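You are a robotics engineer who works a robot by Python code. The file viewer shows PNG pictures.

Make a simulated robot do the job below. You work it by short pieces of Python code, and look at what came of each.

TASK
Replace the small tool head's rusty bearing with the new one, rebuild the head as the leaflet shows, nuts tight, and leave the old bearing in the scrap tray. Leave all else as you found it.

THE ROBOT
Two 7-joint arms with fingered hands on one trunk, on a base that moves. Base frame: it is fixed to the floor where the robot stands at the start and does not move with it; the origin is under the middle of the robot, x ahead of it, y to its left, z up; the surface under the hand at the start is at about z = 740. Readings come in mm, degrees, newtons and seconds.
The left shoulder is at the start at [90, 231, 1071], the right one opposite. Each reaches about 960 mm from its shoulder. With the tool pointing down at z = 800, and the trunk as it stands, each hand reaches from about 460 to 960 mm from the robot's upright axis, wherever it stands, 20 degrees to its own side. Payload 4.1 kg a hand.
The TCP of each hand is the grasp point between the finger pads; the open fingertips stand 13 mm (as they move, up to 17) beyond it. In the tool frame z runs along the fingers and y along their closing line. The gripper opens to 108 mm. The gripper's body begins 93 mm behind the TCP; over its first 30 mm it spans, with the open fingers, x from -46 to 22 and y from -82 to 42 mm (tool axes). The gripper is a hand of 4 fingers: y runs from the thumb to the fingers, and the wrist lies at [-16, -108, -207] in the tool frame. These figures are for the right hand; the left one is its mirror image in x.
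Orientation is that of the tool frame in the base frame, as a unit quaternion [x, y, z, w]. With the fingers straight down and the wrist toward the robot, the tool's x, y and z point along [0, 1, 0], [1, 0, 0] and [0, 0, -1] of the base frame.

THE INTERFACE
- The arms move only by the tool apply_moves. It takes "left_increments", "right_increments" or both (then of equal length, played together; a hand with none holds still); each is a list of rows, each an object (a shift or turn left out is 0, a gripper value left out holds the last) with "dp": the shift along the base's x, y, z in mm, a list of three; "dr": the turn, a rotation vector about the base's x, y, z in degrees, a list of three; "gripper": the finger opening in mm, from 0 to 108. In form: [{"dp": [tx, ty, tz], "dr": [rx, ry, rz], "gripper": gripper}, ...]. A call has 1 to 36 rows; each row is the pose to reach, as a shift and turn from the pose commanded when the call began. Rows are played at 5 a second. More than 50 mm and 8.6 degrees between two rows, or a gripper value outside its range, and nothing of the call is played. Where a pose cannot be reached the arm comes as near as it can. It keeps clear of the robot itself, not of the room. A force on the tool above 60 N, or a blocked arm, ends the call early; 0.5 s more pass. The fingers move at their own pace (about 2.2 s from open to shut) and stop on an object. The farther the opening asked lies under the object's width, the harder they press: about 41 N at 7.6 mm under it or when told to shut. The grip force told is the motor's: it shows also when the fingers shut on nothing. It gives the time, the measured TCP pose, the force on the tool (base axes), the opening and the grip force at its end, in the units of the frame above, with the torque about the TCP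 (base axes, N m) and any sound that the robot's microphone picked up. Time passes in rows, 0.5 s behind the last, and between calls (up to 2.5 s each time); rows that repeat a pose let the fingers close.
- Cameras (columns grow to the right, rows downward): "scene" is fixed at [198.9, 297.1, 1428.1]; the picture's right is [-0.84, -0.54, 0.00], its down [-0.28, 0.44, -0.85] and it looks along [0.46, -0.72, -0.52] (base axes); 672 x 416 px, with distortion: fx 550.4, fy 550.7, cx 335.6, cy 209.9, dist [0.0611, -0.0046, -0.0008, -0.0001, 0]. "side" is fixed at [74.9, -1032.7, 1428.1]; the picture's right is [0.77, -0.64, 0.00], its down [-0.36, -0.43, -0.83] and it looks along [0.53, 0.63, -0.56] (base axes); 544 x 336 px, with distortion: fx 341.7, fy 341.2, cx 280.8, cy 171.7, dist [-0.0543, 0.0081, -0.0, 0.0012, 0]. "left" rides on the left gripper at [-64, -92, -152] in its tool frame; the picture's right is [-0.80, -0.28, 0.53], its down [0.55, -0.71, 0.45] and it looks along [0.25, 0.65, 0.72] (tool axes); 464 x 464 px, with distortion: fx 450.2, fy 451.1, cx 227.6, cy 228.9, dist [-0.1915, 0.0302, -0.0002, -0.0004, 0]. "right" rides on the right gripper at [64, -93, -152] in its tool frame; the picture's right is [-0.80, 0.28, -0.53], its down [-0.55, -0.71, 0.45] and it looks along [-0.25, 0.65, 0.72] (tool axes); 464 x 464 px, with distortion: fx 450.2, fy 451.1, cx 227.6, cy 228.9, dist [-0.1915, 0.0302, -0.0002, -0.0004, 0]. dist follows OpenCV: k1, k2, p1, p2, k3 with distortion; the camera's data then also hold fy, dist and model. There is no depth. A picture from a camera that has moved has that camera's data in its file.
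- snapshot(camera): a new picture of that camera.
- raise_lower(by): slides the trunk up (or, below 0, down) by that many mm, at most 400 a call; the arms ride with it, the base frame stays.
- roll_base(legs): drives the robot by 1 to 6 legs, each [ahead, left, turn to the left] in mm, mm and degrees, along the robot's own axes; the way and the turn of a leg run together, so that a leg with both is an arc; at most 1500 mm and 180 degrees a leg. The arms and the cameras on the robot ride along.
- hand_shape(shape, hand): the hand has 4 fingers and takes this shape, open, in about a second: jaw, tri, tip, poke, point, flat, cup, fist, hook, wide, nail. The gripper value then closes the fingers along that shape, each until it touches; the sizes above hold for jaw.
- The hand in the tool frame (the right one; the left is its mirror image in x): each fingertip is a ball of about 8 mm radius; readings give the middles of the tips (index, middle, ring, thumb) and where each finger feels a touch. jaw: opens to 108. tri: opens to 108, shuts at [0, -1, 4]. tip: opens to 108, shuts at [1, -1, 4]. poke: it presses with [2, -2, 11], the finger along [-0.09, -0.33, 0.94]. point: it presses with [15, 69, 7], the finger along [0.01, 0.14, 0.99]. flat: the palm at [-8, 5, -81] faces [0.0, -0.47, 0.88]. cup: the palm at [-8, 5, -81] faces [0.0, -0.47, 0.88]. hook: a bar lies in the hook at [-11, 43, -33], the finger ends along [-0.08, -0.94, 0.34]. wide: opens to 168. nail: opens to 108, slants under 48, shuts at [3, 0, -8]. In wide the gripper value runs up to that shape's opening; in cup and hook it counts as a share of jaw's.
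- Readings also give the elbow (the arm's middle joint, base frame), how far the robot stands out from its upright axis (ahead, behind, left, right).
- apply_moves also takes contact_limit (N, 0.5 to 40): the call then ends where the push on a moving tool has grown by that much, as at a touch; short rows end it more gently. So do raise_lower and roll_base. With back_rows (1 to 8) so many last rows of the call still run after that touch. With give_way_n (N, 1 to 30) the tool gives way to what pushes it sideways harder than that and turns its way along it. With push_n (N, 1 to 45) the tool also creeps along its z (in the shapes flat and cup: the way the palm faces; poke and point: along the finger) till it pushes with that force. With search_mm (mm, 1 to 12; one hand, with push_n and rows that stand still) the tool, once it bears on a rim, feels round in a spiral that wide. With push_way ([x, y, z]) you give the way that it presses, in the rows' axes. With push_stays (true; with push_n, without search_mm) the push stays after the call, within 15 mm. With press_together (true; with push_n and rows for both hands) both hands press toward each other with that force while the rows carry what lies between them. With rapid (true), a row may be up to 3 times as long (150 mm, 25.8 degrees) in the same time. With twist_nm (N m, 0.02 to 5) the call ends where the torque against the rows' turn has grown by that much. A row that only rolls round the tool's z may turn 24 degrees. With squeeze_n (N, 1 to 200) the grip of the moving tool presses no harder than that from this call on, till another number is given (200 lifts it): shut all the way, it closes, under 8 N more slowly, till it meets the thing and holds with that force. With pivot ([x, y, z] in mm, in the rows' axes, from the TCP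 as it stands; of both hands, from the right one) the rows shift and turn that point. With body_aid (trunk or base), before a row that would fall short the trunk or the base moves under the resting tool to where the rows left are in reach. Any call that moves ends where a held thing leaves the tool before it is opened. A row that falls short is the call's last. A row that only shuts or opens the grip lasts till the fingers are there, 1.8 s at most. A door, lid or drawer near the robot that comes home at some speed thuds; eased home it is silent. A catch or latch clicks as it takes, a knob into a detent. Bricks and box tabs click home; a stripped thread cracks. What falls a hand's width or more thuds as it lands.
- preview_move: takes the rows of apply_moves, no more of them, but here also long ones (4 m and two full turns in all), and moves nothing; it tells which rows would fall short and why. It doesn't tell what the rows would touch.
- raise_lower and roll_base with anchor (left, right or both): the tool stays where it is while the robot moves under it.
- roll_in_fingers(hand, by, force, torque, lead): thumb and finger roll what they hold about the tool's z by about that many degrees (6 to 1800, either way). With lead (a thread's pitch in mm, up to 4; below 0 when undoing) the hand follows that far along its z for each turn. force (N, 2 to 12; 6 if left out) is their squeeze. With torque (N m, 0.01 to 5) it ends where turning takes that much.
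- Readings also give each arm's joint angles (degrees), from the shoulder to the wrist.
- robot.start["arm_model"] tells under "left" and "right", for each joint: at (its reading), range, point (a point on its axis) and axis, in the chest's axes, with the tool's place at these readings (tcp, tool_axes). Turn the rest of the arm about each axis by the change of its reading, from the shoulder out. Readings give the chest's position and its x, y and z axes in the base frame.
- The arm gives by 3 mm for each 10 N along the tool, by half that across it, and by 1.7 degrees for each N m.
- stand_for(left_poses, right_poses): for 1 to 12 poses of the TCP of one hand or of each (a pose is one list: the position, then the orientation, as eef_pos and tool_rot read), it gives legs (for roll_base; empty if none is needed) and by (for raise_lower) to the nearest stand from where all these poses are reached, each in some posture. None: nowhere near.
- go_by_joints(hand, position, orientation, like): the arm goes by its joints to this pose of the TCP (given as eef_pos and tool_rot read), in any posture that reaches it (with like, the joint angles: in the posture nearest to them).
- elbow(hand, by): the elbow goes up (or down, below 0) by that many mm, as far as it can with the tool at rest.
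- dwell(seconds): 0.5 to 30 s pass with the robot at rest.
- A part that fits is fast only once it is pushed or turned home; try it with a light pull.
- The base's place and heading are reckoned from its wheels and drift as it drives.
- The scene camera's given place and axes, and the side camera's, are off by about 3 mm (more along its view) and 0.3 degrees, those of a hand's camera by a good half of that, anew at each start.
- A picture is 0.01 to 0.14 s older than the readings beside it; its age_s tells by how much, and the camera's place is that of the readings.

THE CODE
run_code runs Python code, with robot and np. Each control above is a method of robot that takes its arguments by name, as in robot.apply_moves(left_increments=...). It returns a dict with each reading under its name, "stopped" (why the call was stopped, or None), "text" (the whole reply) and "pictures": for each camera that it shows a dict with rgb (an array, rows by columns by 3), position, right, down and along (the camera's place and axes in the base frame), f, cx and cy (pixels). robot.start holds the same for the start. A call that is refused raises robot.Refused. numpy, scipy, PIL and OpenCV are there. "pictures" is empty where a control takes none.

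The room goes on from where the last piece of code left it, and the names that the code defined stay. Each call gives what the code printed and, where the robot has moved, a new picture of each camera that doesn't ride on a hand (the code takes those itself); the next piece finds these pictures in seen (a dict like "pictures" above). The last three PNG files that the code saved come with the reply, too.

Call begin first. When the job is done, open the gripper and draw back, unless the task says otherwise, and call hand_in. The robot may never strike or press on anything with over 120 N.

Request:
begin()

```text
The code runs in /workdir/runs/start0.
time_s: 0.0
left_eef_pos: [562.0, -6.0, 1122.5]
left_tool_rot: [0.707, 0.707, 0.0, -0.001]
left_ft_force: [-0.2, -0.5, -0.9]
left_wrist_torque: [-0.01, 0.01, -0.01]
left_gripper_width: 107.6
left_gripper_force: 0.0
left_shape: jaw
left_fingertips: [[-9.4, 60.9, 3.8], [9.7, 61.9, 3.8], [28.3, 62.1, 0.2], [6.1, -61.0, 1.6]]
left_joint angles: [110.6, 44.1, -61.0, 92.0, -98.8, 98.8, -109.5]
left_elbow: [417.1, 333.5, 1248.8]
right_eef_pos: [373.8, -420.3, 1177.4]
right_tool_rot: [0.707, 0.707, 0.0, -0.002]
right_ft_force: [0.1, -1.0, 0.4]
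right_wrist_torque: [0.0, 0.01, 0.01]
right_gripper_width: 107.8
right_gripper_force: 0.1
right_shape: jaw
right_fingertips: [[8.4, 60.6, 3.9], [-10.0, 62.0, 4.7], [-28.4, 62.4, -0.2], [-7.3, -60.7, 2.2]]
right_joint angles: [10.4, 102.8, 44.7, 104.5, -75.9, 103.7, -153.9]
right_elbow: [95.2, -607.4, 1155.6]
trunk travel left (down, up): [-550.0, 390.0]
robot x, y, heading: [-0.1, 0.3, 0.1]
stands out: [644.0, 289.0, 401.0, 681.0]
chest position: [3.2, -1.3, 1042.9]
chest axes: [[1.0, 0.0, -0.0031], [0.0, 1.0, 0.0017], [0.0031, -0.0017, 1.0]]
at 0 s; pictures: scene, side
```

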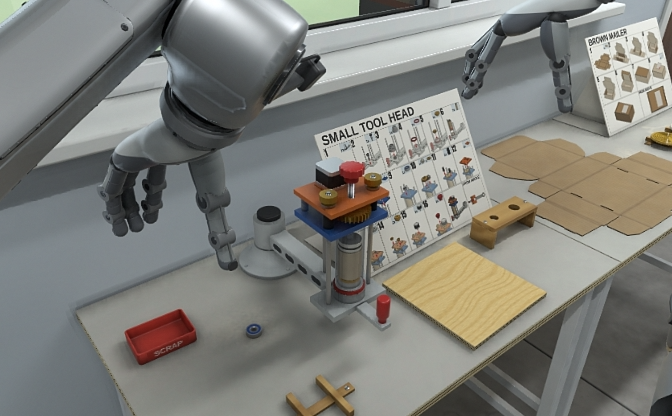

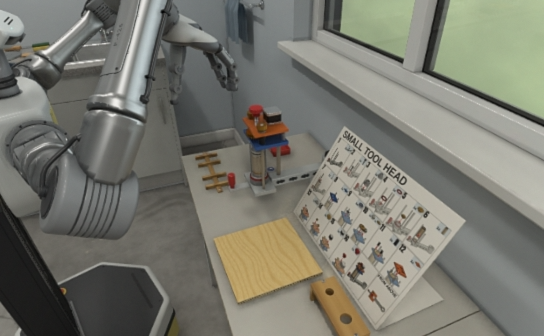

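```python
import cv2, os
from PIL import Image
print(robot.start.keys())
print(robot.start['arm_model'])
def save(p,name,s=2,crop=None):
    im=p['rgb'] if isinstance(p,dict) else p
    if crop is not None:
        x0,y0,x1,y1=crop; im=im[y0:y1,x0:x1]
    im=cv2.resize(np.ascontiguousarray(im),None,fx=s,fy=s,interpolation=cv2.INTER_CUBIC)
    Image.fromarray(im).save(name)
r=robot.snapshot(camera='scene'); print(r.keys()); print(r['text'])
P=r['pictures']['scene']
print({k:v for k,v in P.items() if k!='rgb'})
save(P,'a.png',4,(220,80,540,340))
L=robot.snapshot(camera='left')['pictures']['left']
R=robot.snapshot(camera='right')['pictures']['right']
print({k:v for k,v in L.items() if k!='rgb'})
save(L,'l.png',2);save(R,'r.png',2)
```

```text
dict_keys(['stopped', 'text', 'time_s', 'left_eef_pos', 'left_tool_rot', 'left_ft_force', 'left_wrist_torque', 'left_gripper_width', 'left_gripper_force', 'left_shape', 'left_fingertips', 'left_joint angles', 'left_elbow', 'right_eef_pos', 'right_tool_rot', 'right_ft_force', 'right_wrist_torque', 'right_gripper_width', 'right_gripper_force', 'right_shape', 'right_fingertips', 'right_joint angles', 'right_elbow', 'trunk travel left (down, up)', 'robot x, y, heading', 'stands out', 'chest position', 'chest axes', 'pictures', 'arm_model'])
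{'left': {'at': [110.64, 44.14, -61.01, 91.98, -98.85, 98.76, -109.48], 'range': [[-66.0, 170.0], [-23.0, 147.0], [-147.0, 147.0], [2.0, 144.0], [-164.0, 164.0], [-115.0, 115.0], [-172.0, 172.0]], 'point': [[66.8, 167.5, 0.2], [87.0, 232.4, 28.3], [182.7, 271.6, 78.4], [412.2, 333.9, 205.9], [456.6, 245.3, 254.2], [446.0, 14.5, 289.6], [479.3, 14.4, 245.9]], 'axis': [[0.0009, -0.9558, -0.2939], [-0.3553, -0.275, 0.8934], [-0.8328, -0.3408, -0.4362], [0.5165, -0.1952, -0.8337], [-0.1701, 0.9309, -0.3233], [0.7498, 0.3352, 0.5705], [-0.6061, 0.0018, 0.7954]], 'slides': [False, False, False, False, False, False, False], 'tcp': [555.3, -2.2, 83.3], 'tool_axes': [[-0.0003, 1.0, -0.0025], [1.0, 0.0003, 0.0053], [0.0053, -0.0025, -1.0]]}, 'right': {'at': [10.35, 102.8, 44.68, 104.51, -75.89, 103.75, -153.87], 'range': [[-66.0, 170.0], [-23.0, 147.0], [-147.0, 147.0], [2.0, 144.0], [-164.0, 164.0], [-115.0, 115.0], [-172.0, 172.0]], 'point': [[66.8, -163.9, 0.8], [70.7, -237.3, 1.3], [72.2, -349.3, 27.1], [93.7, -604.4, 112.4], [156.7, -587.2, 201.3], [257.2, -432.4, 344.6], [290.5, -432.4, 300.8]], 'axis': [[-0.0009, -0.9548, 0.2972], [-0.9832, -0.0534, -0.1746], [0.013, -0.9744, 0.2245], [-0.8208, 0.1178, 0.559], [0.5496, 0.4295, 0.7165], [-0.3511, 0.897, -0.2684], [0.6057, -0.001, -0.7957]], 'slides': [False, False, False, False, False, False, False], 'tcp': [366.4, -416.4, 138.2], 'tool_axes': [[-0.0008, 1.0, -0.0019], [1.0, 0.0008, 0.0049], [0.0049, -0.0019, -1.0]]}}
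dict_keys(['stopped', 'text', 'taken', 'pictures'])
taken
{'position': array([ 198.9,  297.1, 1428.1]), 'right': array([-0.8399, -0.5428,  0.    ]), 'down': array([-0.2827,  0.4374, -0.8537]), 'along': array([ 0.4634, -0.717 , -0.5208]), 'f': 550.4, 'cx': 335.6, 'cy': 209.9, 'fy': 550.7, 'dist': array([ 0.0611, -0.0046, -0.0008, -0.0001,  0.    ]), 'model': 'radial', 'age_s': 0.097}
{'position': array([ 468.7,  -70.3, 1274.9]), 'right': array([-0.2831, -0.7973, -0.5331]), 'down': array([-0.7058,  0.5495, -0.447 ]), 'along': array([ 0.6493,  0.2498, -0.7184]), 'f': 450.2, 'cx': 227.6, 'cy': 228.9, 'fy': 451.1, 'dist': array([-0.1915,  0.0302, -0.0002, -0.0004,  0.    ]), 'model': 'radial', 'age_s': 0.018}
at 0 s; pictures: a.png, l.png, r.png
```

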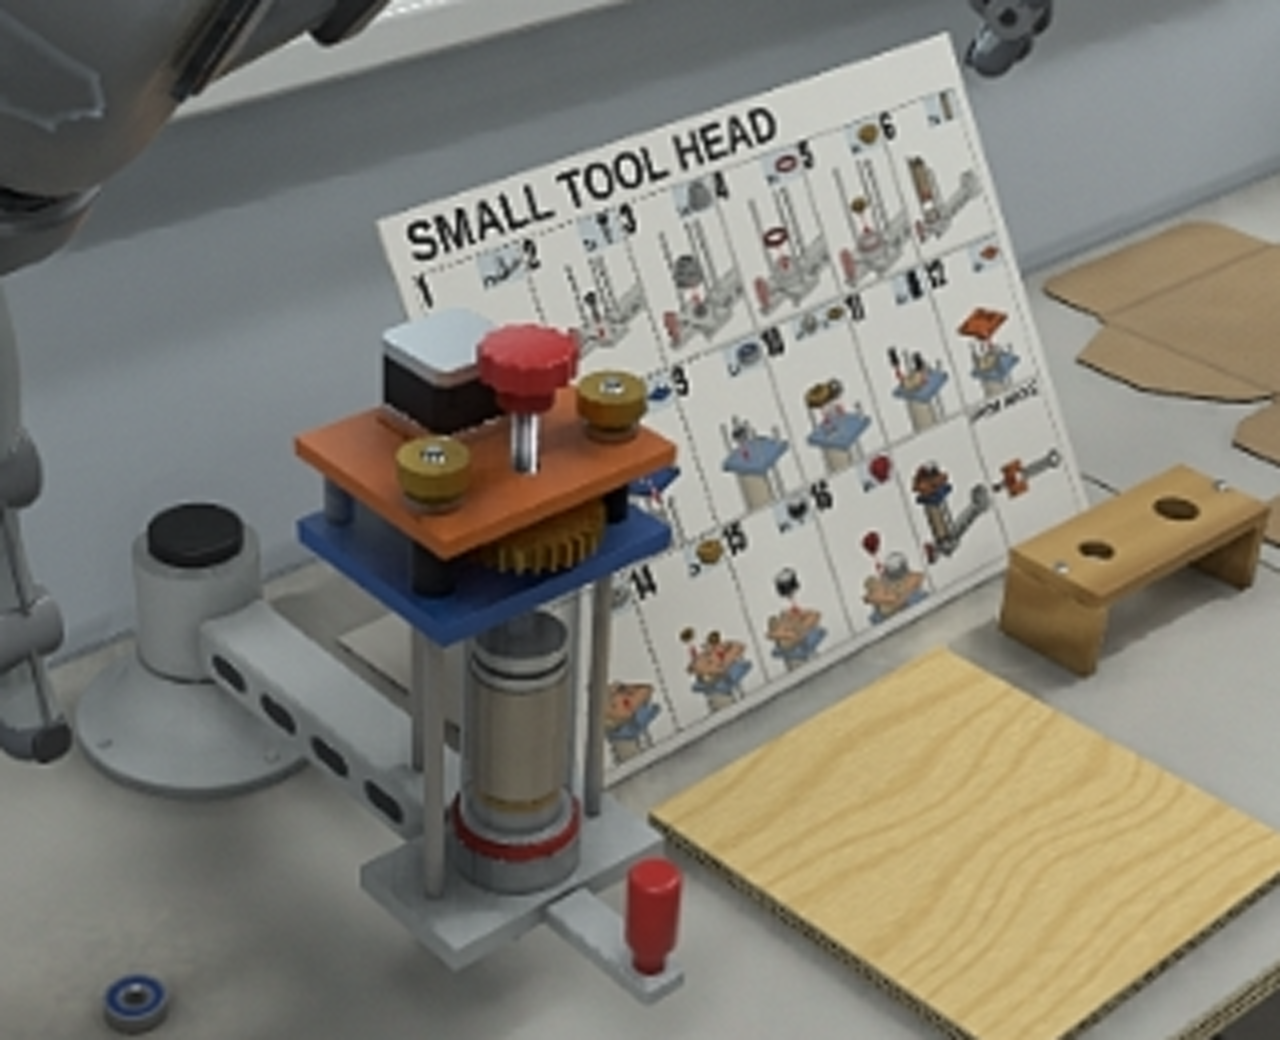

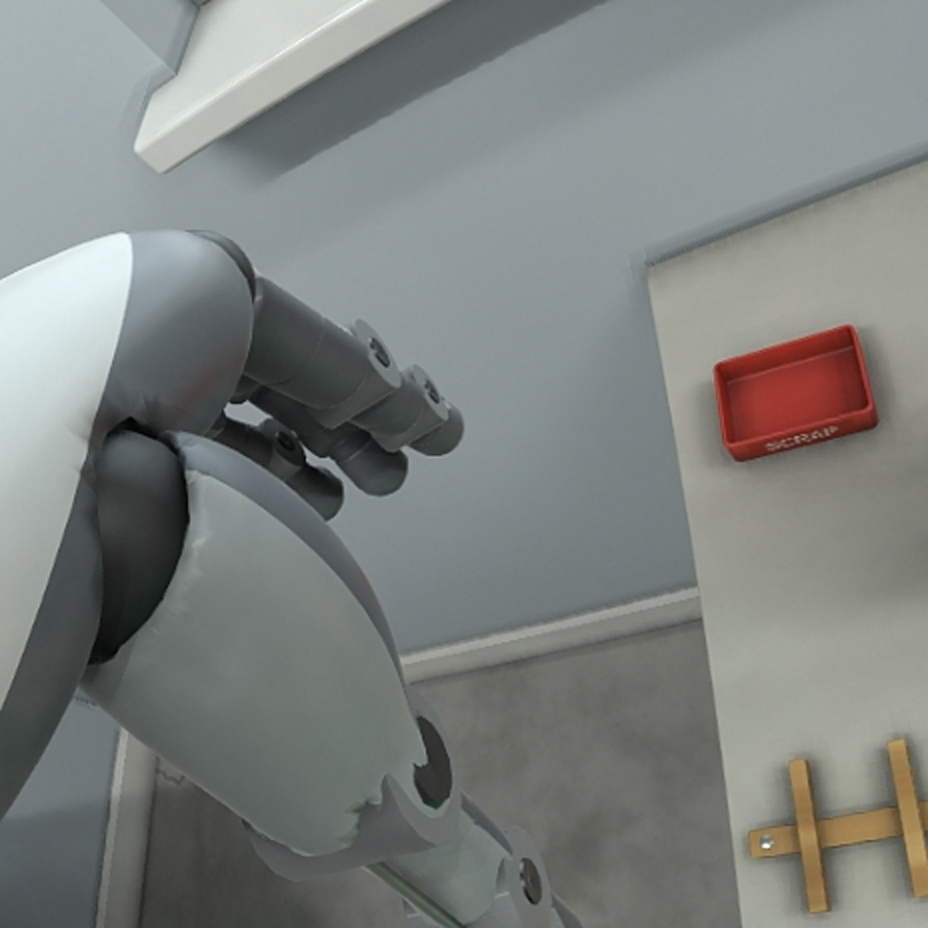

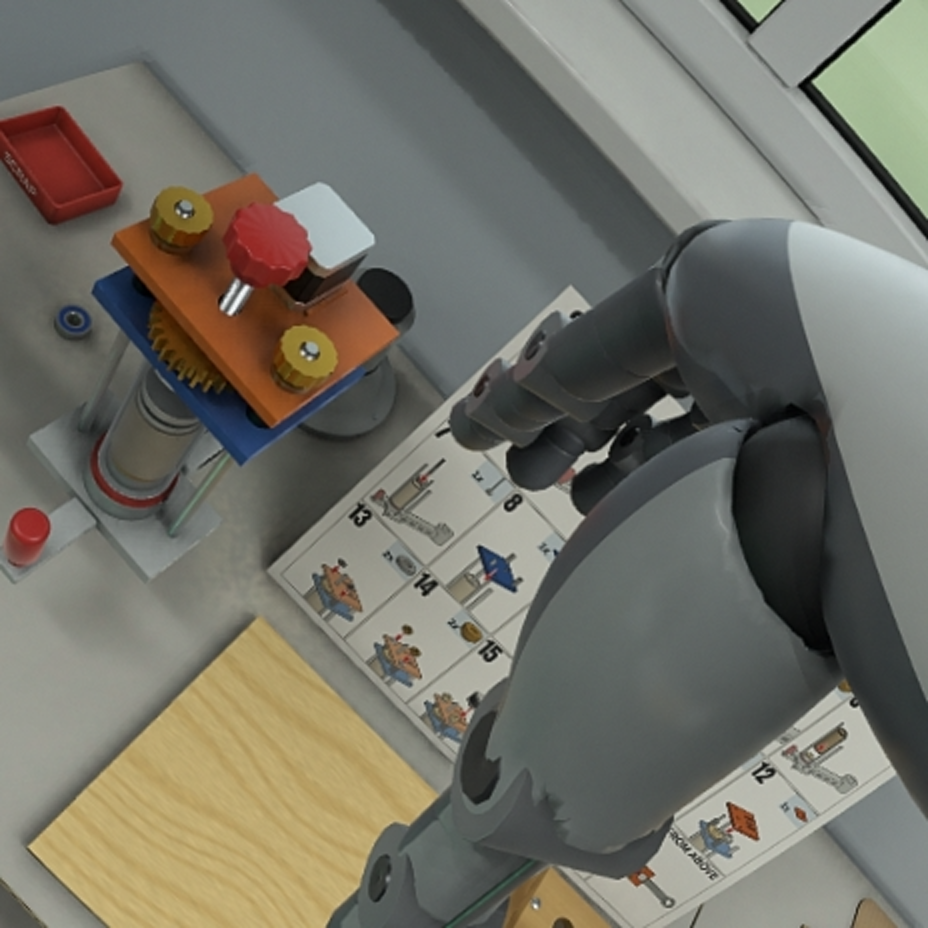

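```python
from scipy.spatial.transform import Rotation as Rot
S=robot.start['pictures']['scene']; SD=robot.start['pictures']['side']
def K(p): return np.array([[p['f'],0,p['cx']],[0,p.get('fy',p['f']),p['cy']],[0,0,1.]])
def Rc(p): return np.array([p['right'],p['down'],p['along']],float)
def ray(p,u,v):
    x=cv2.undistortPointsIter(np.array([[[u,v]]],float),K(p),np.array(p['dist'],float),None,None,(3,50,1e-9))[0,0]
    d=Rc(p).T@np.array([x[0],x[1],1.]); return np.array(p['position'],float),d/np.linalg.norm(d)
def onz(p,u,v,z):
    o,d=ray(p,u,v); return o+d*(z-o[2])/d[2]
def proj(p,X):
    X=np.atleast_2d(np.array(X,float)); c=(X-np.array(p['position']))@Rc(p).T
    return cv2.projectPoints(c.reshape(-1,1,3),np.zeros(3),np.zeros(3),K(p),np.array(p['dist'],float))[0].reshape(-1,2)
def tri(obs):
    A=np.zeros((3,3));b=np.zeros(3);rs=[]
    for p,u,v in obs:
        o,d=ray(p,u,v); M=np.eye(3)-np.outer(d,d); A+=M;b+=M@o; rs.append((M,o))
    X=np.linalg.solve(A,b); return X,[round(float(np.linalg.norm(M@(X-o))),1) for M,o in rs]
np.set_printoptions(precision=1,suppress=True,linewidth=160)
def s4(u,v): return (P,220+(u+.5)/4-.5,80+(v+.5)/4-.5)
def r2(u,v): return (R,(u+.5)/2-.5,(v+.5)/2-.5)
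print('nutL',tri([s4(433,455),r2(184,208)]))
print('nutR',tri([s4(611,385),r2(310,349)]))
print('knob',tri([s4(528,347),r2(268,239)]))
print('motor',tri([s4(445,338),r2(322,226)]))
print('orange corner FL',tri([s4(443,541),r2(113,237)]))
print('orange corner FR',tri([s4(676,447),r2(274,421)]))
print('orange corner BL',tri([s4(296,438),r2(256,175)]))
print('bearing',tri([s4(136,994),r2(73,321)]))
print('handle',tri([s4(655,872),r2(30,524)]))
print('board corner',tri([s4(652,815),r2(260,618)]))
print('leaflet TL',tri([s4(377,219),r2(571,287)]))
print('leaflet BL', onz(*r2(269,571),740))
print('leaflet TR',tri([s4(948,33),(SD,465,222)]))
for n,uv in dict(b1=(384,283),b2=(457,243),b3=(547,293),b4=(474,348)).items(): print(n,onz(P,*uv,745))
print('tray',onz(P,160,335,750))
print('rack',tri([s4(1096,549),(SD,329,291)]),tri([s4(1177,509),(SD,345,318)]))
print(robot.start['text'])
```

```text
nutL (array([ 591.7, -291.8, 1023. ]), [2.1, 2.1])
nutR (array([ 564.3, -376.9, 1022.3]), [2.2, 2.2])
knob (array([ 576.3, -334. , 1053.1]), [2.9, 2.9])
motor (array([ 623.3, -349.2, 1037.2]), [3.3, 3.3])
orange corner FL (array([ 572.9, -271.6, 1001.2]), [3.5, 3.5])
orange corner FR (array([ 536. , -381.6, 1000.3]), [2.9, 2.9])
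orange corner BL (array([ 664.5, -303.5, 1002.4]), [2.1, 2.1])
bearing (array([ 705.5, -228. ,  745.3]), [4.4, 4.4])
handle (array([ 495.9, -306.5,  856.1]), [3.7, 3.7])
board corner (array([ 578.7, -465.1,  740.8]), [3.2, 3.2])
leaflet TL (array([ 762.4, -500.1,  999.9]), [2.4, 2.4])
leaflet BL [ 612.5 -455.2  740. ]
leaflet TR (array([ 636.6, -897.5, 1000.3]), [1.4, 1.4])
b1 [ 578.3 -464.3  745. ]
b2 [ 511.5 -670.4  745. ]
b3 [ 306.  -606.7  745. ]
b4 [ 369.6 -395.4  745. ]
tray [ 831.5 -127.7  750. ]
rack (array([ 460.8, -740.9,  790.4]), [1.7, 1.7]) (array([ 437.9, -807.6,  789.5]), [1.6, 1.6])
time_s: 0.0
left_eef_pos: [562.0, -6.0, 1122.5]
left_tool_rot: [0.707, 0.707, 0.0, -0.001]
left_ft_force: [-0.2, -0.5, -0.9]
left_wrist_torque: [-0.01, 0.01, -0.01]
left_gripper_width: 107.6
left_gripper_force: 0.0
left_shape: jaw
left_fingertips: [[-9.4, 60.9, 3.8], [9.7, 61.9, 3.8], [28.3, 62.1, 0.2], [6.1, -61.0, 1.6]]
left_joint angles: [110.6, 44.1, -61.0, 92.0, -98.8, 98.8, -109.5]
left_elbow: [417.1, 333.5, 1248.8]
right_eef_pos: [373.8, -420.3, 1177.4]
right_tool_rot: [0.707, 0.707, 0.0, -0.002]
right_ft_force: [0.1, -1.0, 0.4]
right_wrist_torque: [0.0, 0.01, 0.01]
right_gripper_width: 107.8
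right_gripper_force: 0.1
right_shape: jaw
right_fingertips: [[8.4, 60.6, 3.9], [-10.0, 62.0, 4.7], [-28.4, 62.4, -0.2], [-7.3, -60.7, 2.2]]
right_joint angles: [10.4, 102.8, 44.7, 104.5, -75.9, 103.7, -153.9]
right_elbow: [95.2, -607.4, 1155.6]
trunk travel left (down, up): [-550.0, 390.0]
robot x, y, heading: [-0.1, 0.3, 0.1]
stands out: [644.0, 289.0, 401.0, 681.0]
chest position: [3.2, -1.3, 1042.9]
chest axes: [[1.0, 0.0, -0.0031], [0.0, 1.0, 0.0017], [0.0031, -0.0017, 1.0]]
at 0 s; pictures: none, as the robot has not moved
```

```python
ST=dict(robot.start)
def upd(r):
    global ST
    for k,v in r.items():
        if k not in('pictures',): ST[k]=v
    return r
def pos(h): return np.array(ST[h+'_eef_pos'],float)
def rot(h): return Rot.from_quat(ST[h+'_tool_rot'])
def brief(r,h):
    s=f"t={r['time_s']:.1f} stop={r['stopped']} pos={np.array(r[h+'_eef_pos'])} F={np.array(r[h+'_ft_force'])} T={r[h+'_wrist_torque']} w={r[h+'_gripper_width']} gf={r[h+'_gripper_force']}"
    known=('time_s','left_','right_','trunk travel','robot x','stands out','chest ')
    ex=[l for l in r['text'].split('\n') if not l.startswith(known)]
    print(s, '|', ' / '.join(ex))
R0=Rot.from_matrix(np.array([[0,1,0],[1,0,0],[0,0,-1.]]).T)
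def down(yaw=0,pitch=0,roll=0):
    # yaw about z; pitch>0: fingers swing forward (wrist lowers)
    return Rot.from_euler('z',yaw,degrees=True)*Rot.from_euler('y',-pitch,degrees=True)*Rot.from_euler('x',roll,degrees=True)*R0
def mkrows(h,p,Rt=None,step=40,astep=7,g=None,hold=0):
    dp=np.array(p,float)-pos(h)
    dr=np.zeros(3) if Rt is None else (Rt*rot(h).inv()).as_rotvec(degrees=True)
    n=int(max(1,np.ceil(np.linalg.norm(dp)/step),np.ceil(np.linalg.norm(dr)/astep)))
    rows=[{'dp':(dp*(i+1)/n).tolist(),'dr':(dr*(i+1)/n).tolist()} for i in range(n)]
    rows+= [dict(rows[-1]) for _ in range(hold)]
    if g is not None:
        for r_ in rows: r_['gripper']=float(g)
    return rows
def prev(h,p,Rt=None):
    r=robot.preview_move(**{h+'_increments':mkrows(h,p,Rt,step=45,astep=8)[-36:]}); print(r['text']); return r
def go(h,p,Rt=None,step=40,astep=7,g=None,hold=0,quiet=False,**kw):
    rows=mkrows(h,p,Rt,step,astep,g,hold)
    assert len(rows)<=36,len(rows)
    r=upd(robot.apply_moves(**{h+'_increments':rows},**kw))
    if not quiet or r['stopped']: brief(r,h)
    return r
def snap(c): return robot.snapshot(camera=c)['pictures'][c]
CAM={'right':np.array([64,-93,-152.]),'left':np.array([-64,-92,-152.])}
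TL=np.array([762.4,-500.1,999.9]);TR=np.array([636.6,-897.5,1000.3]);BL=np.array([612.5,-455.2,740])
ex=(TR-TL)/np.linalg.norm(TR-TL); ey=BL-TL; ey-=ex*(ey@ex); ey/=np.linalg.norm(ey); nn=np.cross(ey,ex); 
print(ex*100,ey*100,nn*100)
Rv=down(-28,10)
# camera ray through pixel (130,230) in tool frame
o,d=ray(R,130,200); dt=R0.inv().apply(d); print(dt*100, Rv.apply(dt)*100)
C=TL+ex*130+ey*190
cam=C-Rv.apply(dt)*330; tcp=cam-Rv.apply(CAM['right']); print(cam,tcp,(tcp-TL)@nn)
prev('right',tcp,Rv)
```

```text
[-30.2 -95.3   0.1] [-49.2  15.5 -85.7] [-81.7  25.9  51.6]
[-3.6 61.7 78.6] [ 64.  -38.1 -66.7]
[ 418.5 -468.9 1057.4] [ 492.6 -580.8  923.9] 160.22714071720037
every row is in reach
right fingertips at the last pose, as now bent (base frame): [[549.0, -600.0, 932.0], [541.0, -618.0, 932.0], [532.0, -633.0, 936.0], [435.0, -558.0, 912.0]]
at 0 s; pictures: scene, side
```

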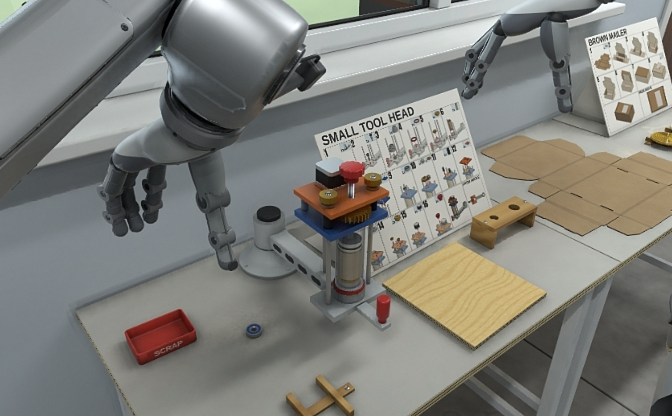

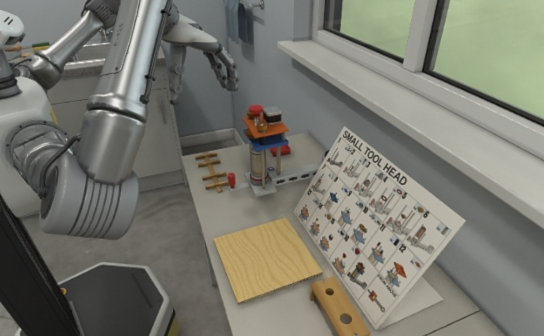

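```python
go('right',[440,-590,1100],Rv)
go('right',[492,-590,940],Rv)
def rectify(p,O,ux,uy,x0,x1,y0,y1,s=4):
    xs=np.arange(x0,x1,1/s);ys=np.arange(y0,y1,1/s)
    X=O+xs[None,:,None]*ux+ys[:,None,None]*uy
    c=(X-np.array(p['position']))@Rc(p).T
    x=c[...,0]/c[...,2];y=c[...,1]/c[...,2];r2_=x*x+y*y;k1,k2,p1,p2,k3=p['dist']
    f=1+k1*r2_+k2*r2_**2
    u=(x*f+2*p1*x*y+p2*(r2_+2*x*x))*p['f']+p['cx'];v=(y*f+p1*(r2_+2*y*y)+2*p2*x*y)*p.get('fy',p['f'])+p['cy']
    return cv2.remap(p['rgb'],u.astype('f4'),v.astype('f4'),cv2.INTER_CUBIC)
p1=snap('right'); save(p1,'r.png',2)
save(rectify(p1,TL,ex,ey,-10,300,0,320,4),'a.png',1)
```

```text
t=2.1 stop=None pos=[ 437.6 -588.2 1099.7] F=[0.1 0.5 0.5] T=[0.04, 0.01, 0.01] w=107.8 gf=0.0 | right joints allow a turn about the tool's z of: [340.0, -10.0]
t=3.6 stop=None pos=[ 494.1 -592.   939.2] F=[-0.6 -0.3 -0.4] T=[0.0, 0.01, -0.03] w=107.8 gf=0.1 | right joints allow a turn about the tool's z of: [330.0, -20.0]
at 4 s; pictures: scene, side, r.png, a.png
```

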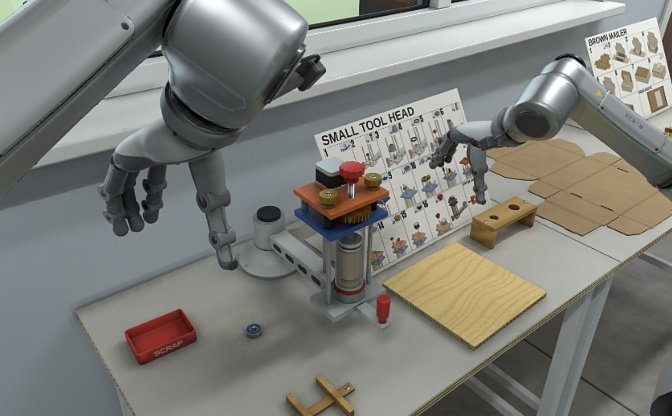

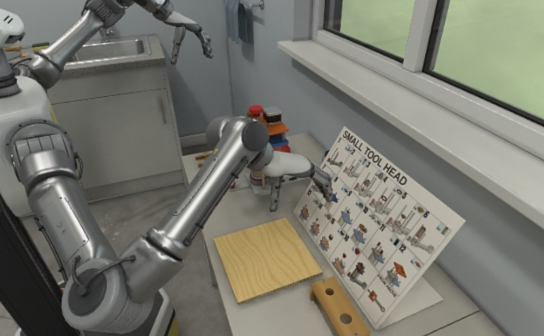

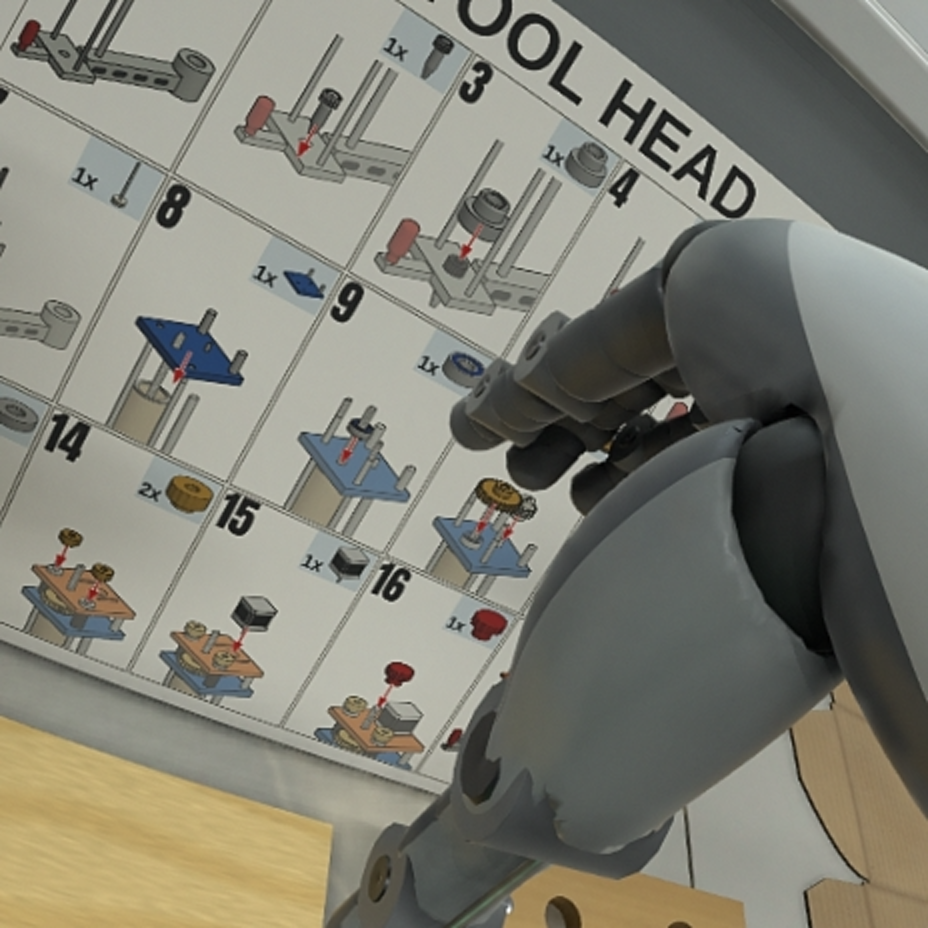

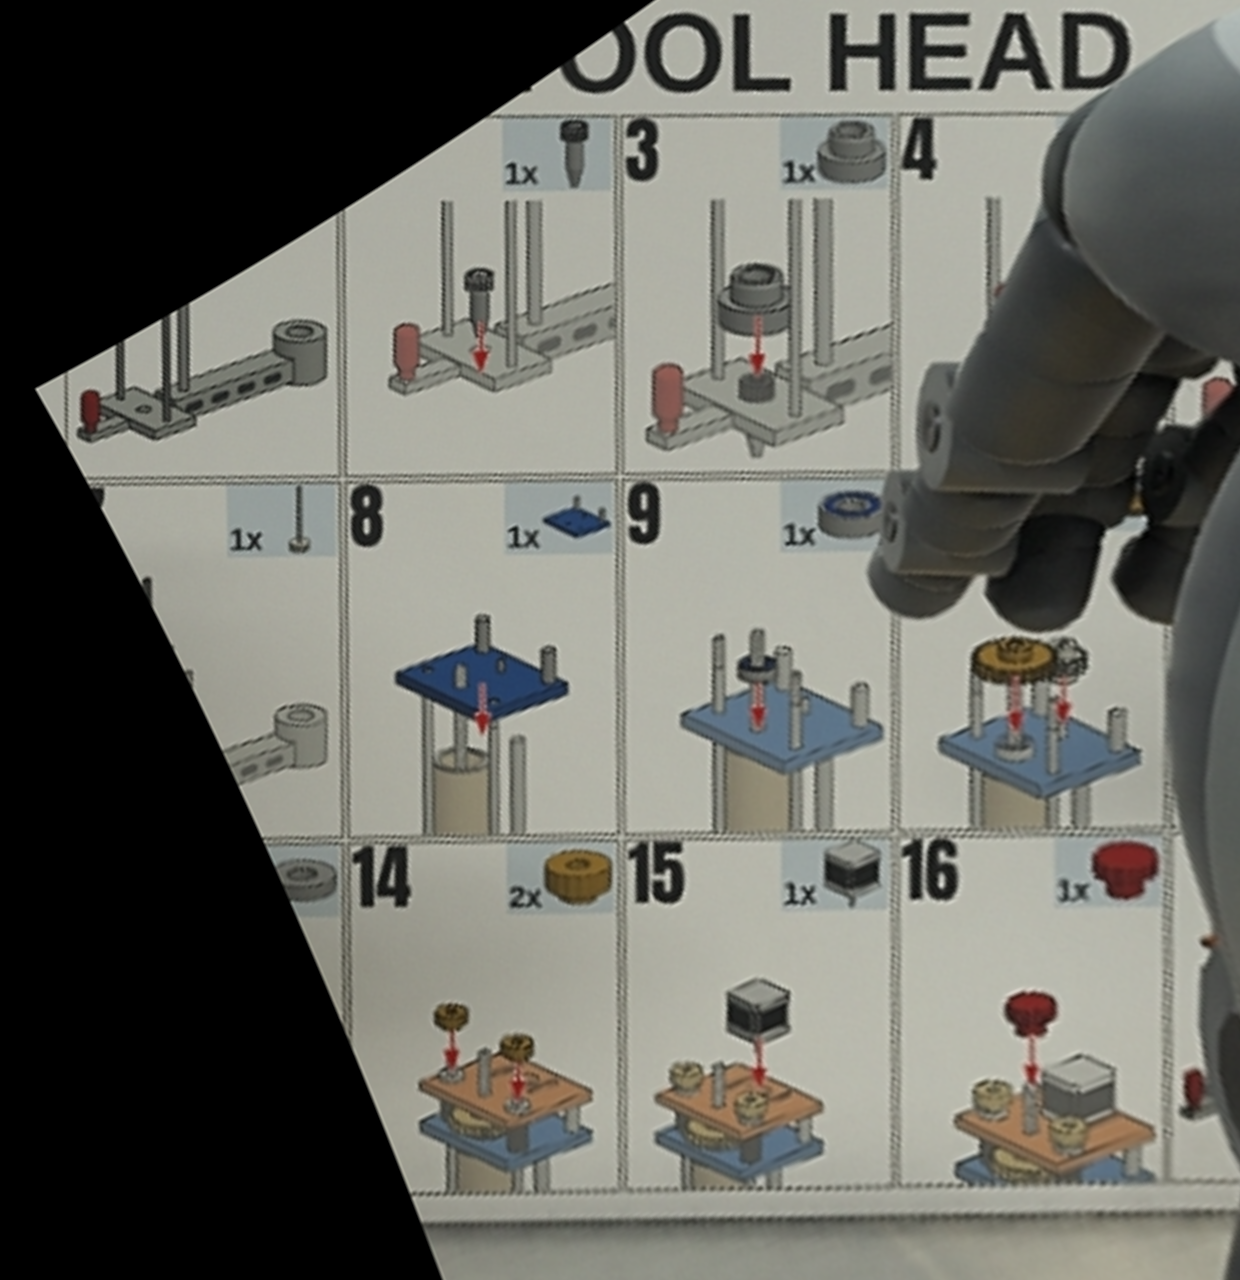

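```python
t=np.array([492,-590,940.])+ex*175-nn*25+ey*25
go('right',t,Rv,hold=1)
p2=snap('right')
save(rectify(p2,TL,ex,ey,195,430,105,305,6),'a.png',1)
print(pos('right'))
```

```text
t=6.0 stop=None pos=[ 445.7 -759.8  908.7] F=[-0.2  0.4  0.1] T=[-0.04, -0.01, -0.02] w=107.8 gf=0.0 | right joints allow a turn about the tool's z of: [140.0, 0.0]
[ 445.7 -759.8  908.7]
at 6 s; pictures: scene, side, a.png
```

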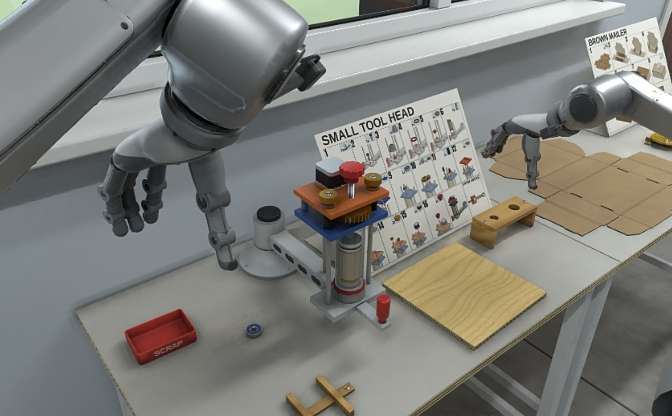

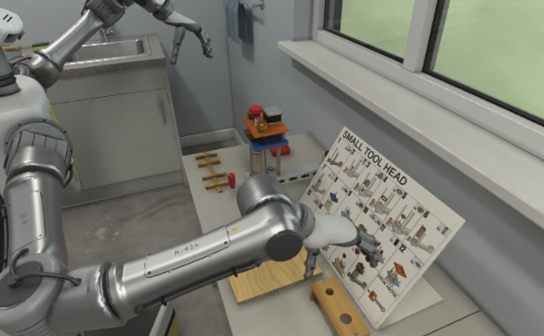

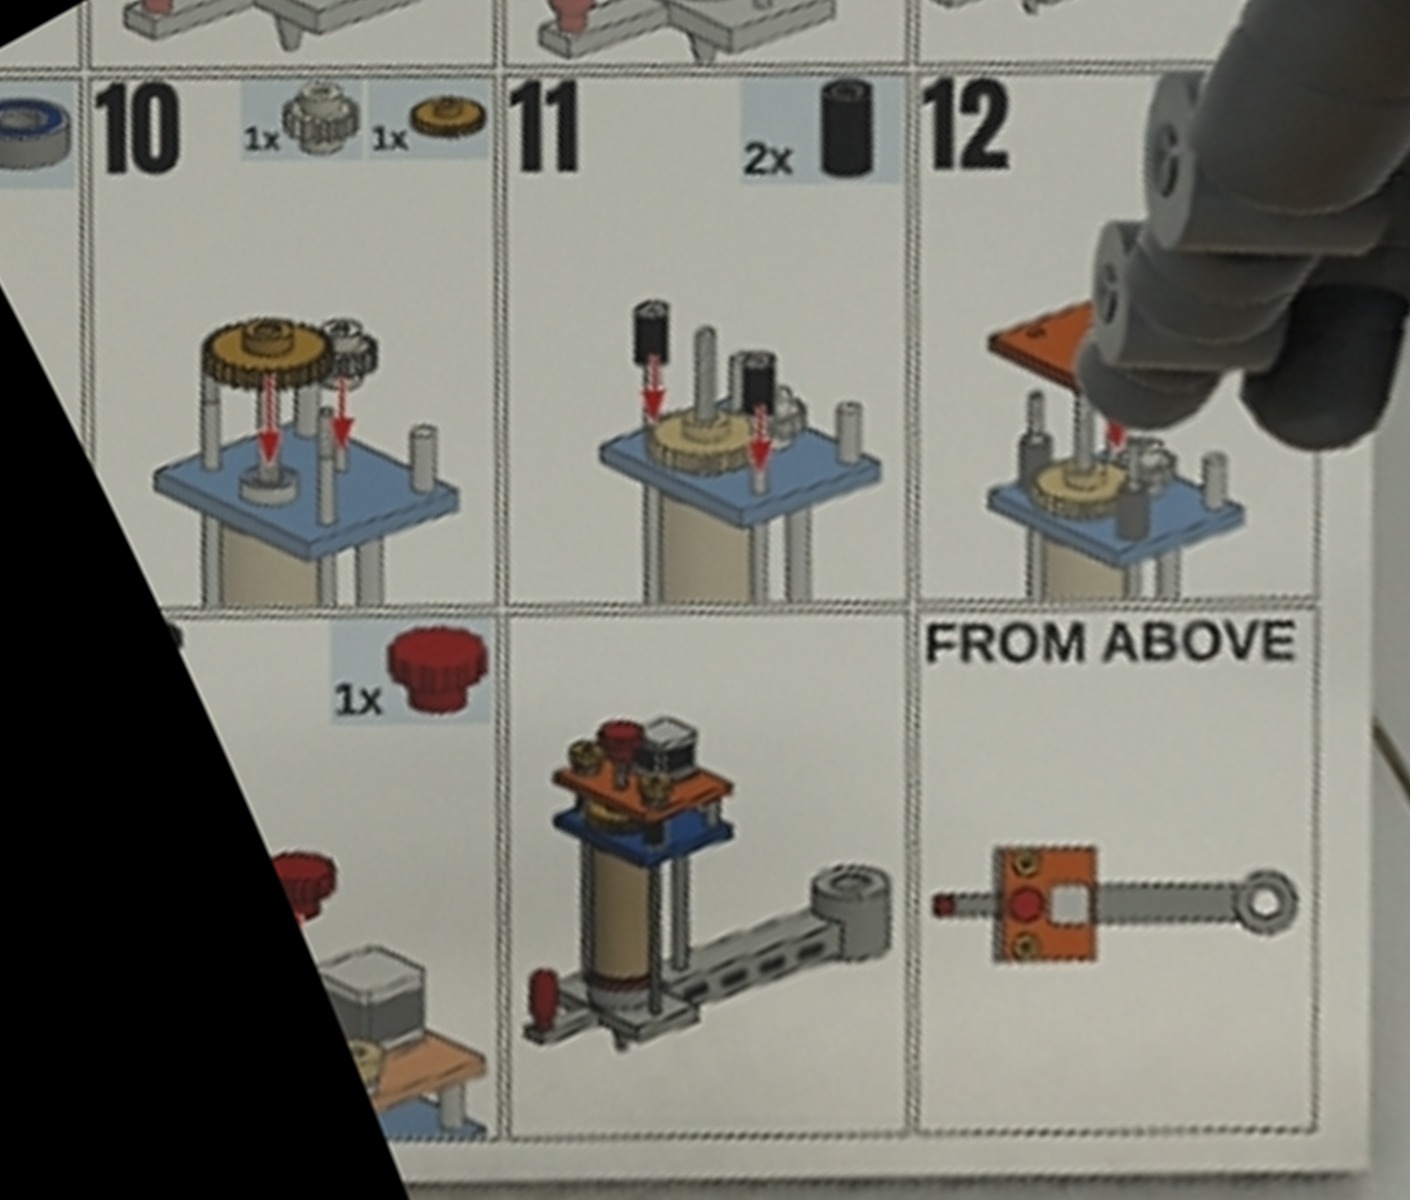

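```python
Rv2=down(-35,18)
go('right',[440,-775,985],Rv2,hold=1)
p3=snap('right')
save(rectify(p3,TL,ex,ey,195,430,20,220,5),'a.png',1)
print(ST['right_joint angles'],ST['right_elbow'],ST['chest position'])
go('right',[450,-520,1000],down(-5,10),hold=1)
p4=snap('right'); save(p4,'r.png',2)
save(rectify(p4,TL,ex,ey,-5,160,105,305,5),'b.png',1)
print(ST['right_joint angles'],ST['right_elbow'],ST['chest position'])
```

```text
t=7.1 stop=None pos=[ 436.9 -775.   985.2] F=[ 0.2 -0.3  0.4] T=[0.03, 0.0, -0.02] w=107.8 gf=0.1 | right joints allow a turn about the tool's z of: [160.0, 0.0]
[-38.3, 81.9, 58.5, 87.2, -109.1, 58.6, -163.4] [-17.6, -613.6, 1044.9] [3.7, -1.1, 1049.2]
t=9.1 stop=None pos=[ 456.8 -519.   999.1] F=[0.5 0.4 0.3] T=[0.02, 0.06, -0.02] w=107.8 gf=0.0 | right joints allow a turn about the tool's z of: [340.0, 0.0]
[-37.6, 88.9, 59.2, 110.7, -92.6, 65.8, -162.3] [9.7, -615.8, 1078.3] [3.2, -3.5, 1044.1]
at 9 s; pictures: scene, side, a.png, r.png, b.png
```

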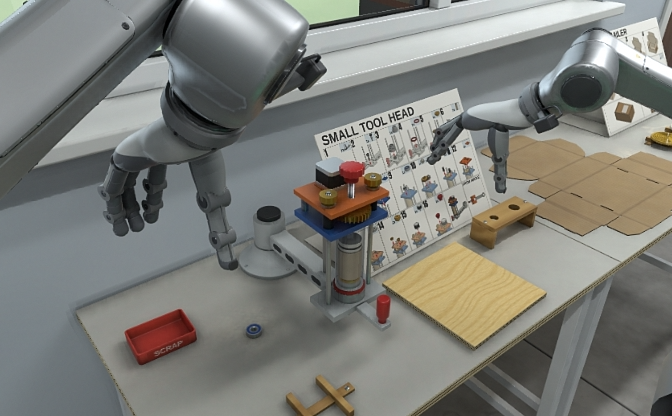

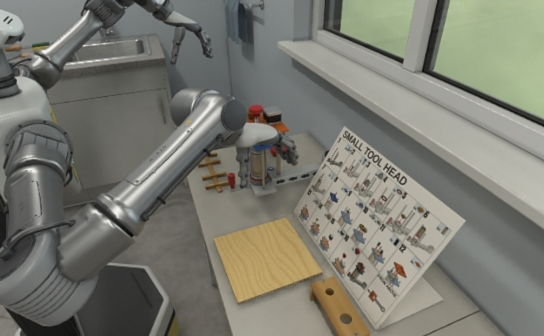

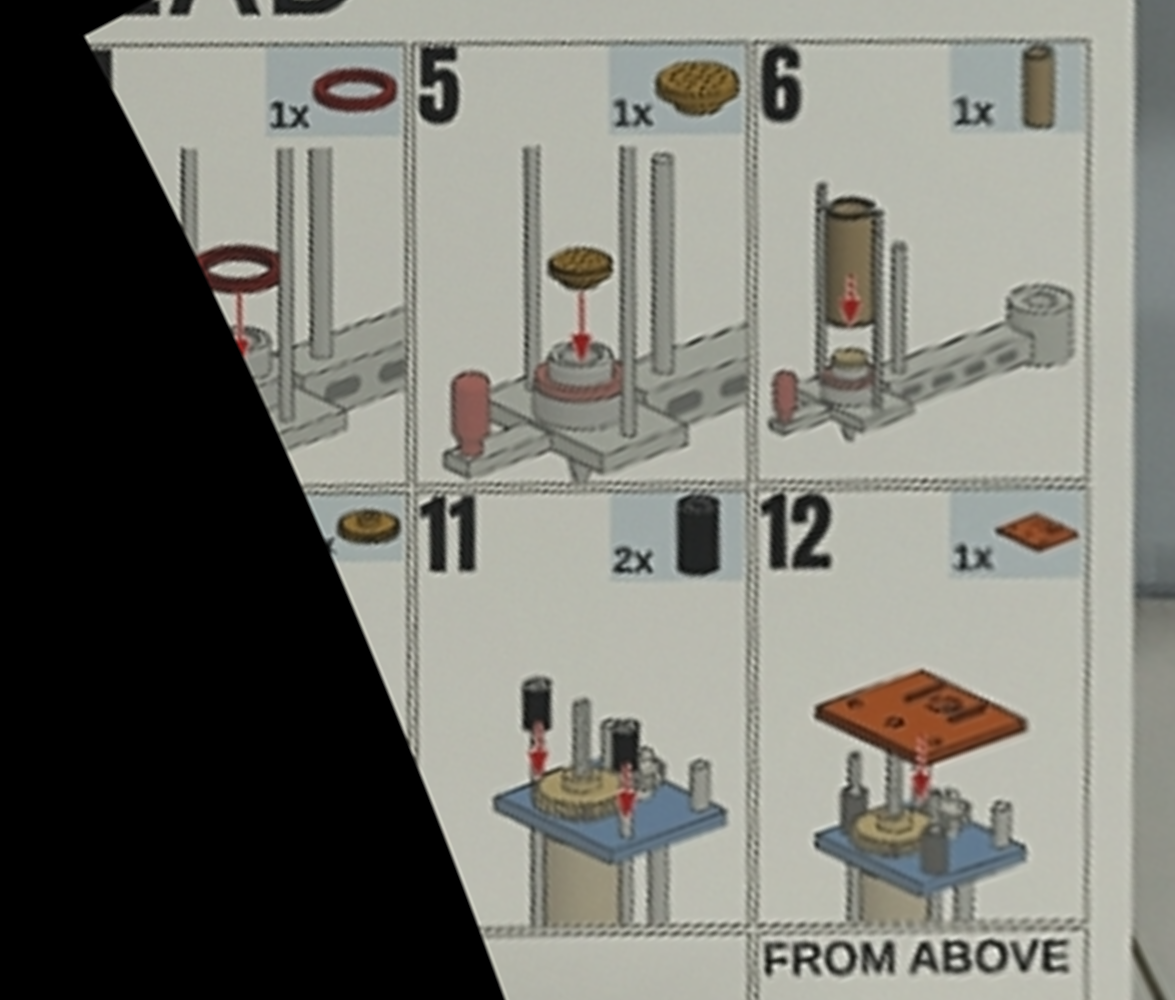

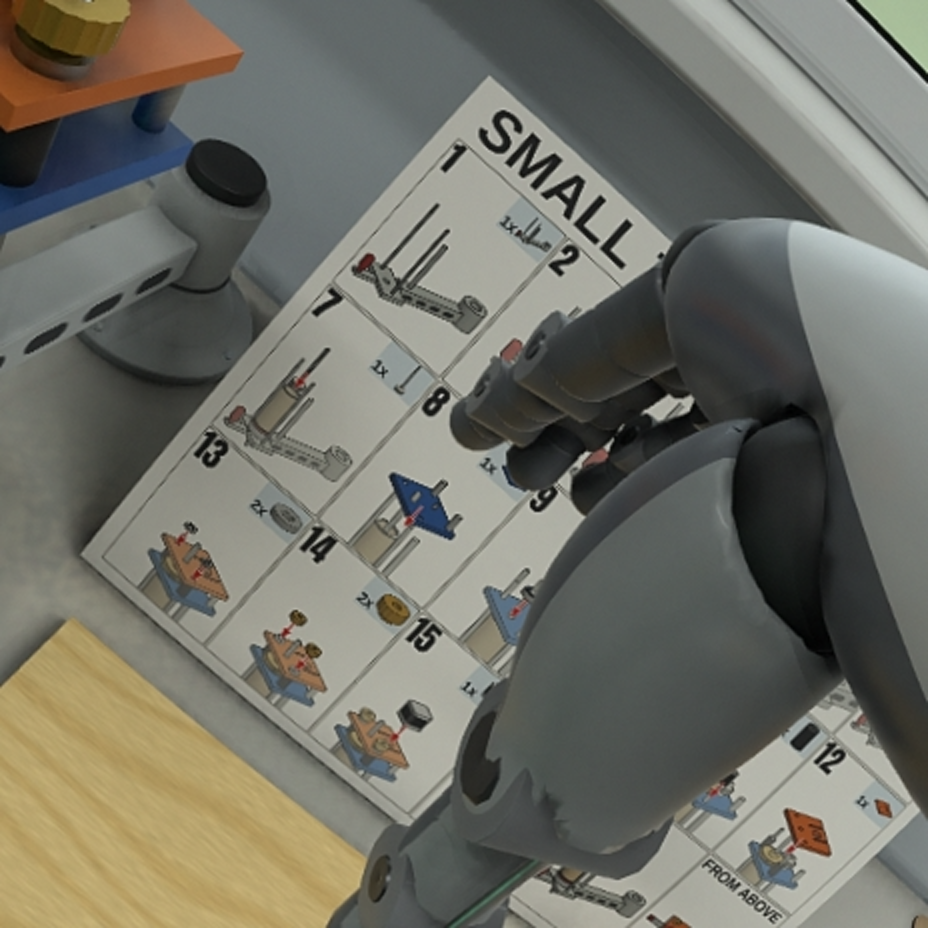

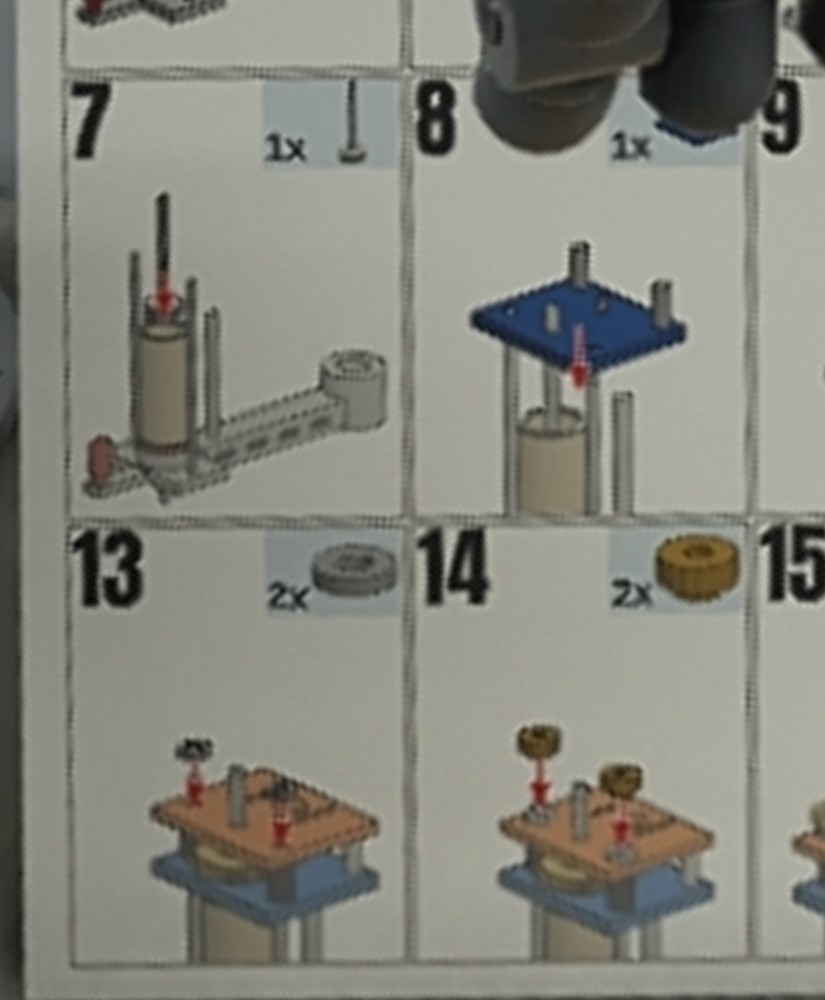

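```python
from scipy.optimize import least_squares
AM=robot.start['arm_model']
def fk(h,q,chest=None,pts=False):
    m=AM[h]; Rm=np.eye(3); t=np.zeros(3); J=[]
    for i in range(7):
        a=np.array(m['axis'][i]);a=a/np.linalg.norm(a);p=np.array(m['point'][i])
        J.append(Rm@p+t)
        Ri=Rot.from_rotvec(a*np.radians(q[i]-m['at'][i])).as_matrix()
        t=Rm@(p-Ri@p)+t; Rm=Rm@Ri
    c=np.array(ST['chest position']) if chest is None else np.array(chest)
    A=np.array(ST['chest axes']).T
    P_=A@(Rm@np.array(m['tcp'])+t)+c; Rt=A@Rm@np.array(m['tool_axes']).T
    if pts: return P_,Rt,np.array([A@j+c for j in J])
    return P_,Rt
print(fk('right',ST['right_joint angles'])[0],pos('right'))
def ik(h,p,Rt,q0,chest=None,wm=0.3):
    rg=np.array(AM[h]['range']);mid=rg.mean(1);hw=(rg[:,1]-rg[:,0])/2
    Rm=Rt.as_matrix()
    def f(q):
        P_,R_=fk(h,q,chest)
        return np.r_[P_-p,Rot.from_matrix(R_@Rm.T).as_rotvec()*300,wm*((q-mid)/hw)**3]
    s=least_squares(f,np.clip(q0,rg[:,0]+1,rg[:,1]-1),bounds=(rg[:,0],rg[:,1]),max_nfev=80)
    return s.x,np.linalg.norm(s.fun[:6]),np.min(np.minimum(s.x-rg[:,0],rg[:,1]-s.x))
qa=np.array(ST['right_joint angles']); qb=qa.copy(); qb[4]+=180; qb[5]*=-1; qb[6]+=180
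for cz in (1044,1200,1300):
  for name,p in (('head',[578,-334,1030]),('board',[440,-535,755])):
    for yaw in (-108,-63,-18,27,72):
        out=[]
        for q0 in (qa,qb):
            q,e,m=ik('right',np.array(p),down(yaw),q0,[3,-1,cz]); out.append(f"{np.round(q).astype(int)} e{e:.0f} m{m:.0f}")
        print(cz,name,yaw,*out)
```

```text
[ 453.3 -518.7 1002.2] [ 456.8 -519.   999.1]
1044 head -108 [-66 147  81  82 -86 115 -46] e41 m0 [ -65  147   83  104  105 -115  159] e32 m0
1044 head -63 [-48 147  59  91 -87  89 -80] e0 m0 [-43 146  56 115  94 -87 122] e0 m1
1044 head -18 [ -37  136   47   99  -82   60 -123] e0 m11 [-36 135  47 123  85 -61  82] e0 m12
1044 head 27 [ -66  126   78   97  -73   55 -172] e37 m0 [-31 132  41 114 117 -41  14] e0 m15
1044 head 72 [ -66  128   80  115  -87   46 -172] e215 m0 [ 72  84 -42 103 124 -79 -30] e0 m36
1044 board -108 [-63 142  26  99 -89  68 -37] e0 m3 [  53   92  -75  129   67 -100  161] e0 m11
1044 board -63 [  16   98  -30  119 -127   79  -77] e0 m25 [  2  95 -30 135  39 -83 120] e0 m9
1044 board -18 [ -34   94   18  113 -117   45 -133] e0 m31 [-31  85   8 131  39 -54  65] e0 m13
1044 board 27 [ -44  136   -7  101 -144  -24 -109] e0 m11 [-23  73  20 121  83 -58 -11] e0 m23
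1044 board 72 [ -61  141    7   85 -162  -55 -126] e0 m2 [ -6  85   3 103 119 -71 -67] e0 m41
1200 head -108 [-66 147  61  92 -82  92 -36] e63 m0 [-66 147  65 114 100 -93 166] e54 m0
1200 head -63 [-66 147  64 100 -99  80 -66] e11 m0 [-66 147  59 122  76 -82 137] e1 m0
1200 head -18 [ -52  142   44  107 -101   45 -102] e0 m5 [-51 140  36 128  55 -47 106] e0 m7
1200 head 27 [ -66  131   54  103  -76   29 -172] e25 m0 [-48 135  31 122  81 -17  39] e0 m12
1200 head 72 [ -48  147   23   94 -164  -44 -102] e51 m0 [ 48  79 -36 110 111 -69 -34] e0 m34
1200 board -108 [  35   76  -60   96 -127   94  -39] e0 m21 [  19   71  -50  114   44 -104  154] e0 m11
1200 board -63 [  18   83  -47  110 -145   73  -70] e0 m19 [ -4  68 -32 119  16 -83 110] e0 m25
1200 board -18 [ -11   81  -16  105 -137   39 -127] e0 m27 [-16  75 -24 116  16 -44  74] e0 m28
1200 board 27 [  77   89 -133   93 -148  -15 -123] e0 m14 [-14  81 -19 110  77 -26 -11] e0 m34
1200 board 72 [  83   75 -146   78 -164  -46 -135] e0 m0 [  0  73 -15  93 109 -65 -77] e0 m50
1300 head -108 [-66 147  50  98 -83  77 -33] e100 m0 [-66 147  52 120  93 -78 170] e90 m0
1300 head -63 [ -66  147   51  105 -104   65  -58] e55 m0 [-66 147  44 126  64 -67 146] e45 m0
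1300 head -18 [ -66  147   46  106 -117   41  -85] e4 m0 [-66 146  33 123  34 -43 125] e0 m0
1300 head 27 [ -66  142   34  101  -73    7 -172] e21 m0 [-66 141  28 109  -1  -1 114] e5 m0
1300 head 72 [ -64  147   33   93 -164  -35 -109] e49 m0 [ 39  74 -37 109 103 -63 -37] e0 m35
1300 board -108 [  23   63  -48   85 -141   91  -44] e0 m23 [   5   44  -28   95   15 -105  132] e0 m10
1300 board -63 [  15   72  -49   98 -155   68  -70] e0 m9 [ -8  46 -23 102   1 -76  95] e0 m39
1300 board -18 [  -8   68  -20   93 -145   34 -133] e0 m19 [-15  56 -22 102  12 -41  59] e0 m42
1300 board 27 [  53   79 -114   79 -141  -18 -133] e0 m23 [ -9  66 -22  98  75 -30 -23] e0 m46
1300 board 72 [  65   66 -135   63 -159  -48 -140] e0 m5 [  5  63 -21  80 104 -64 -86] e0 m51
at 9 s; pictures: none, as the robot has not moved
```

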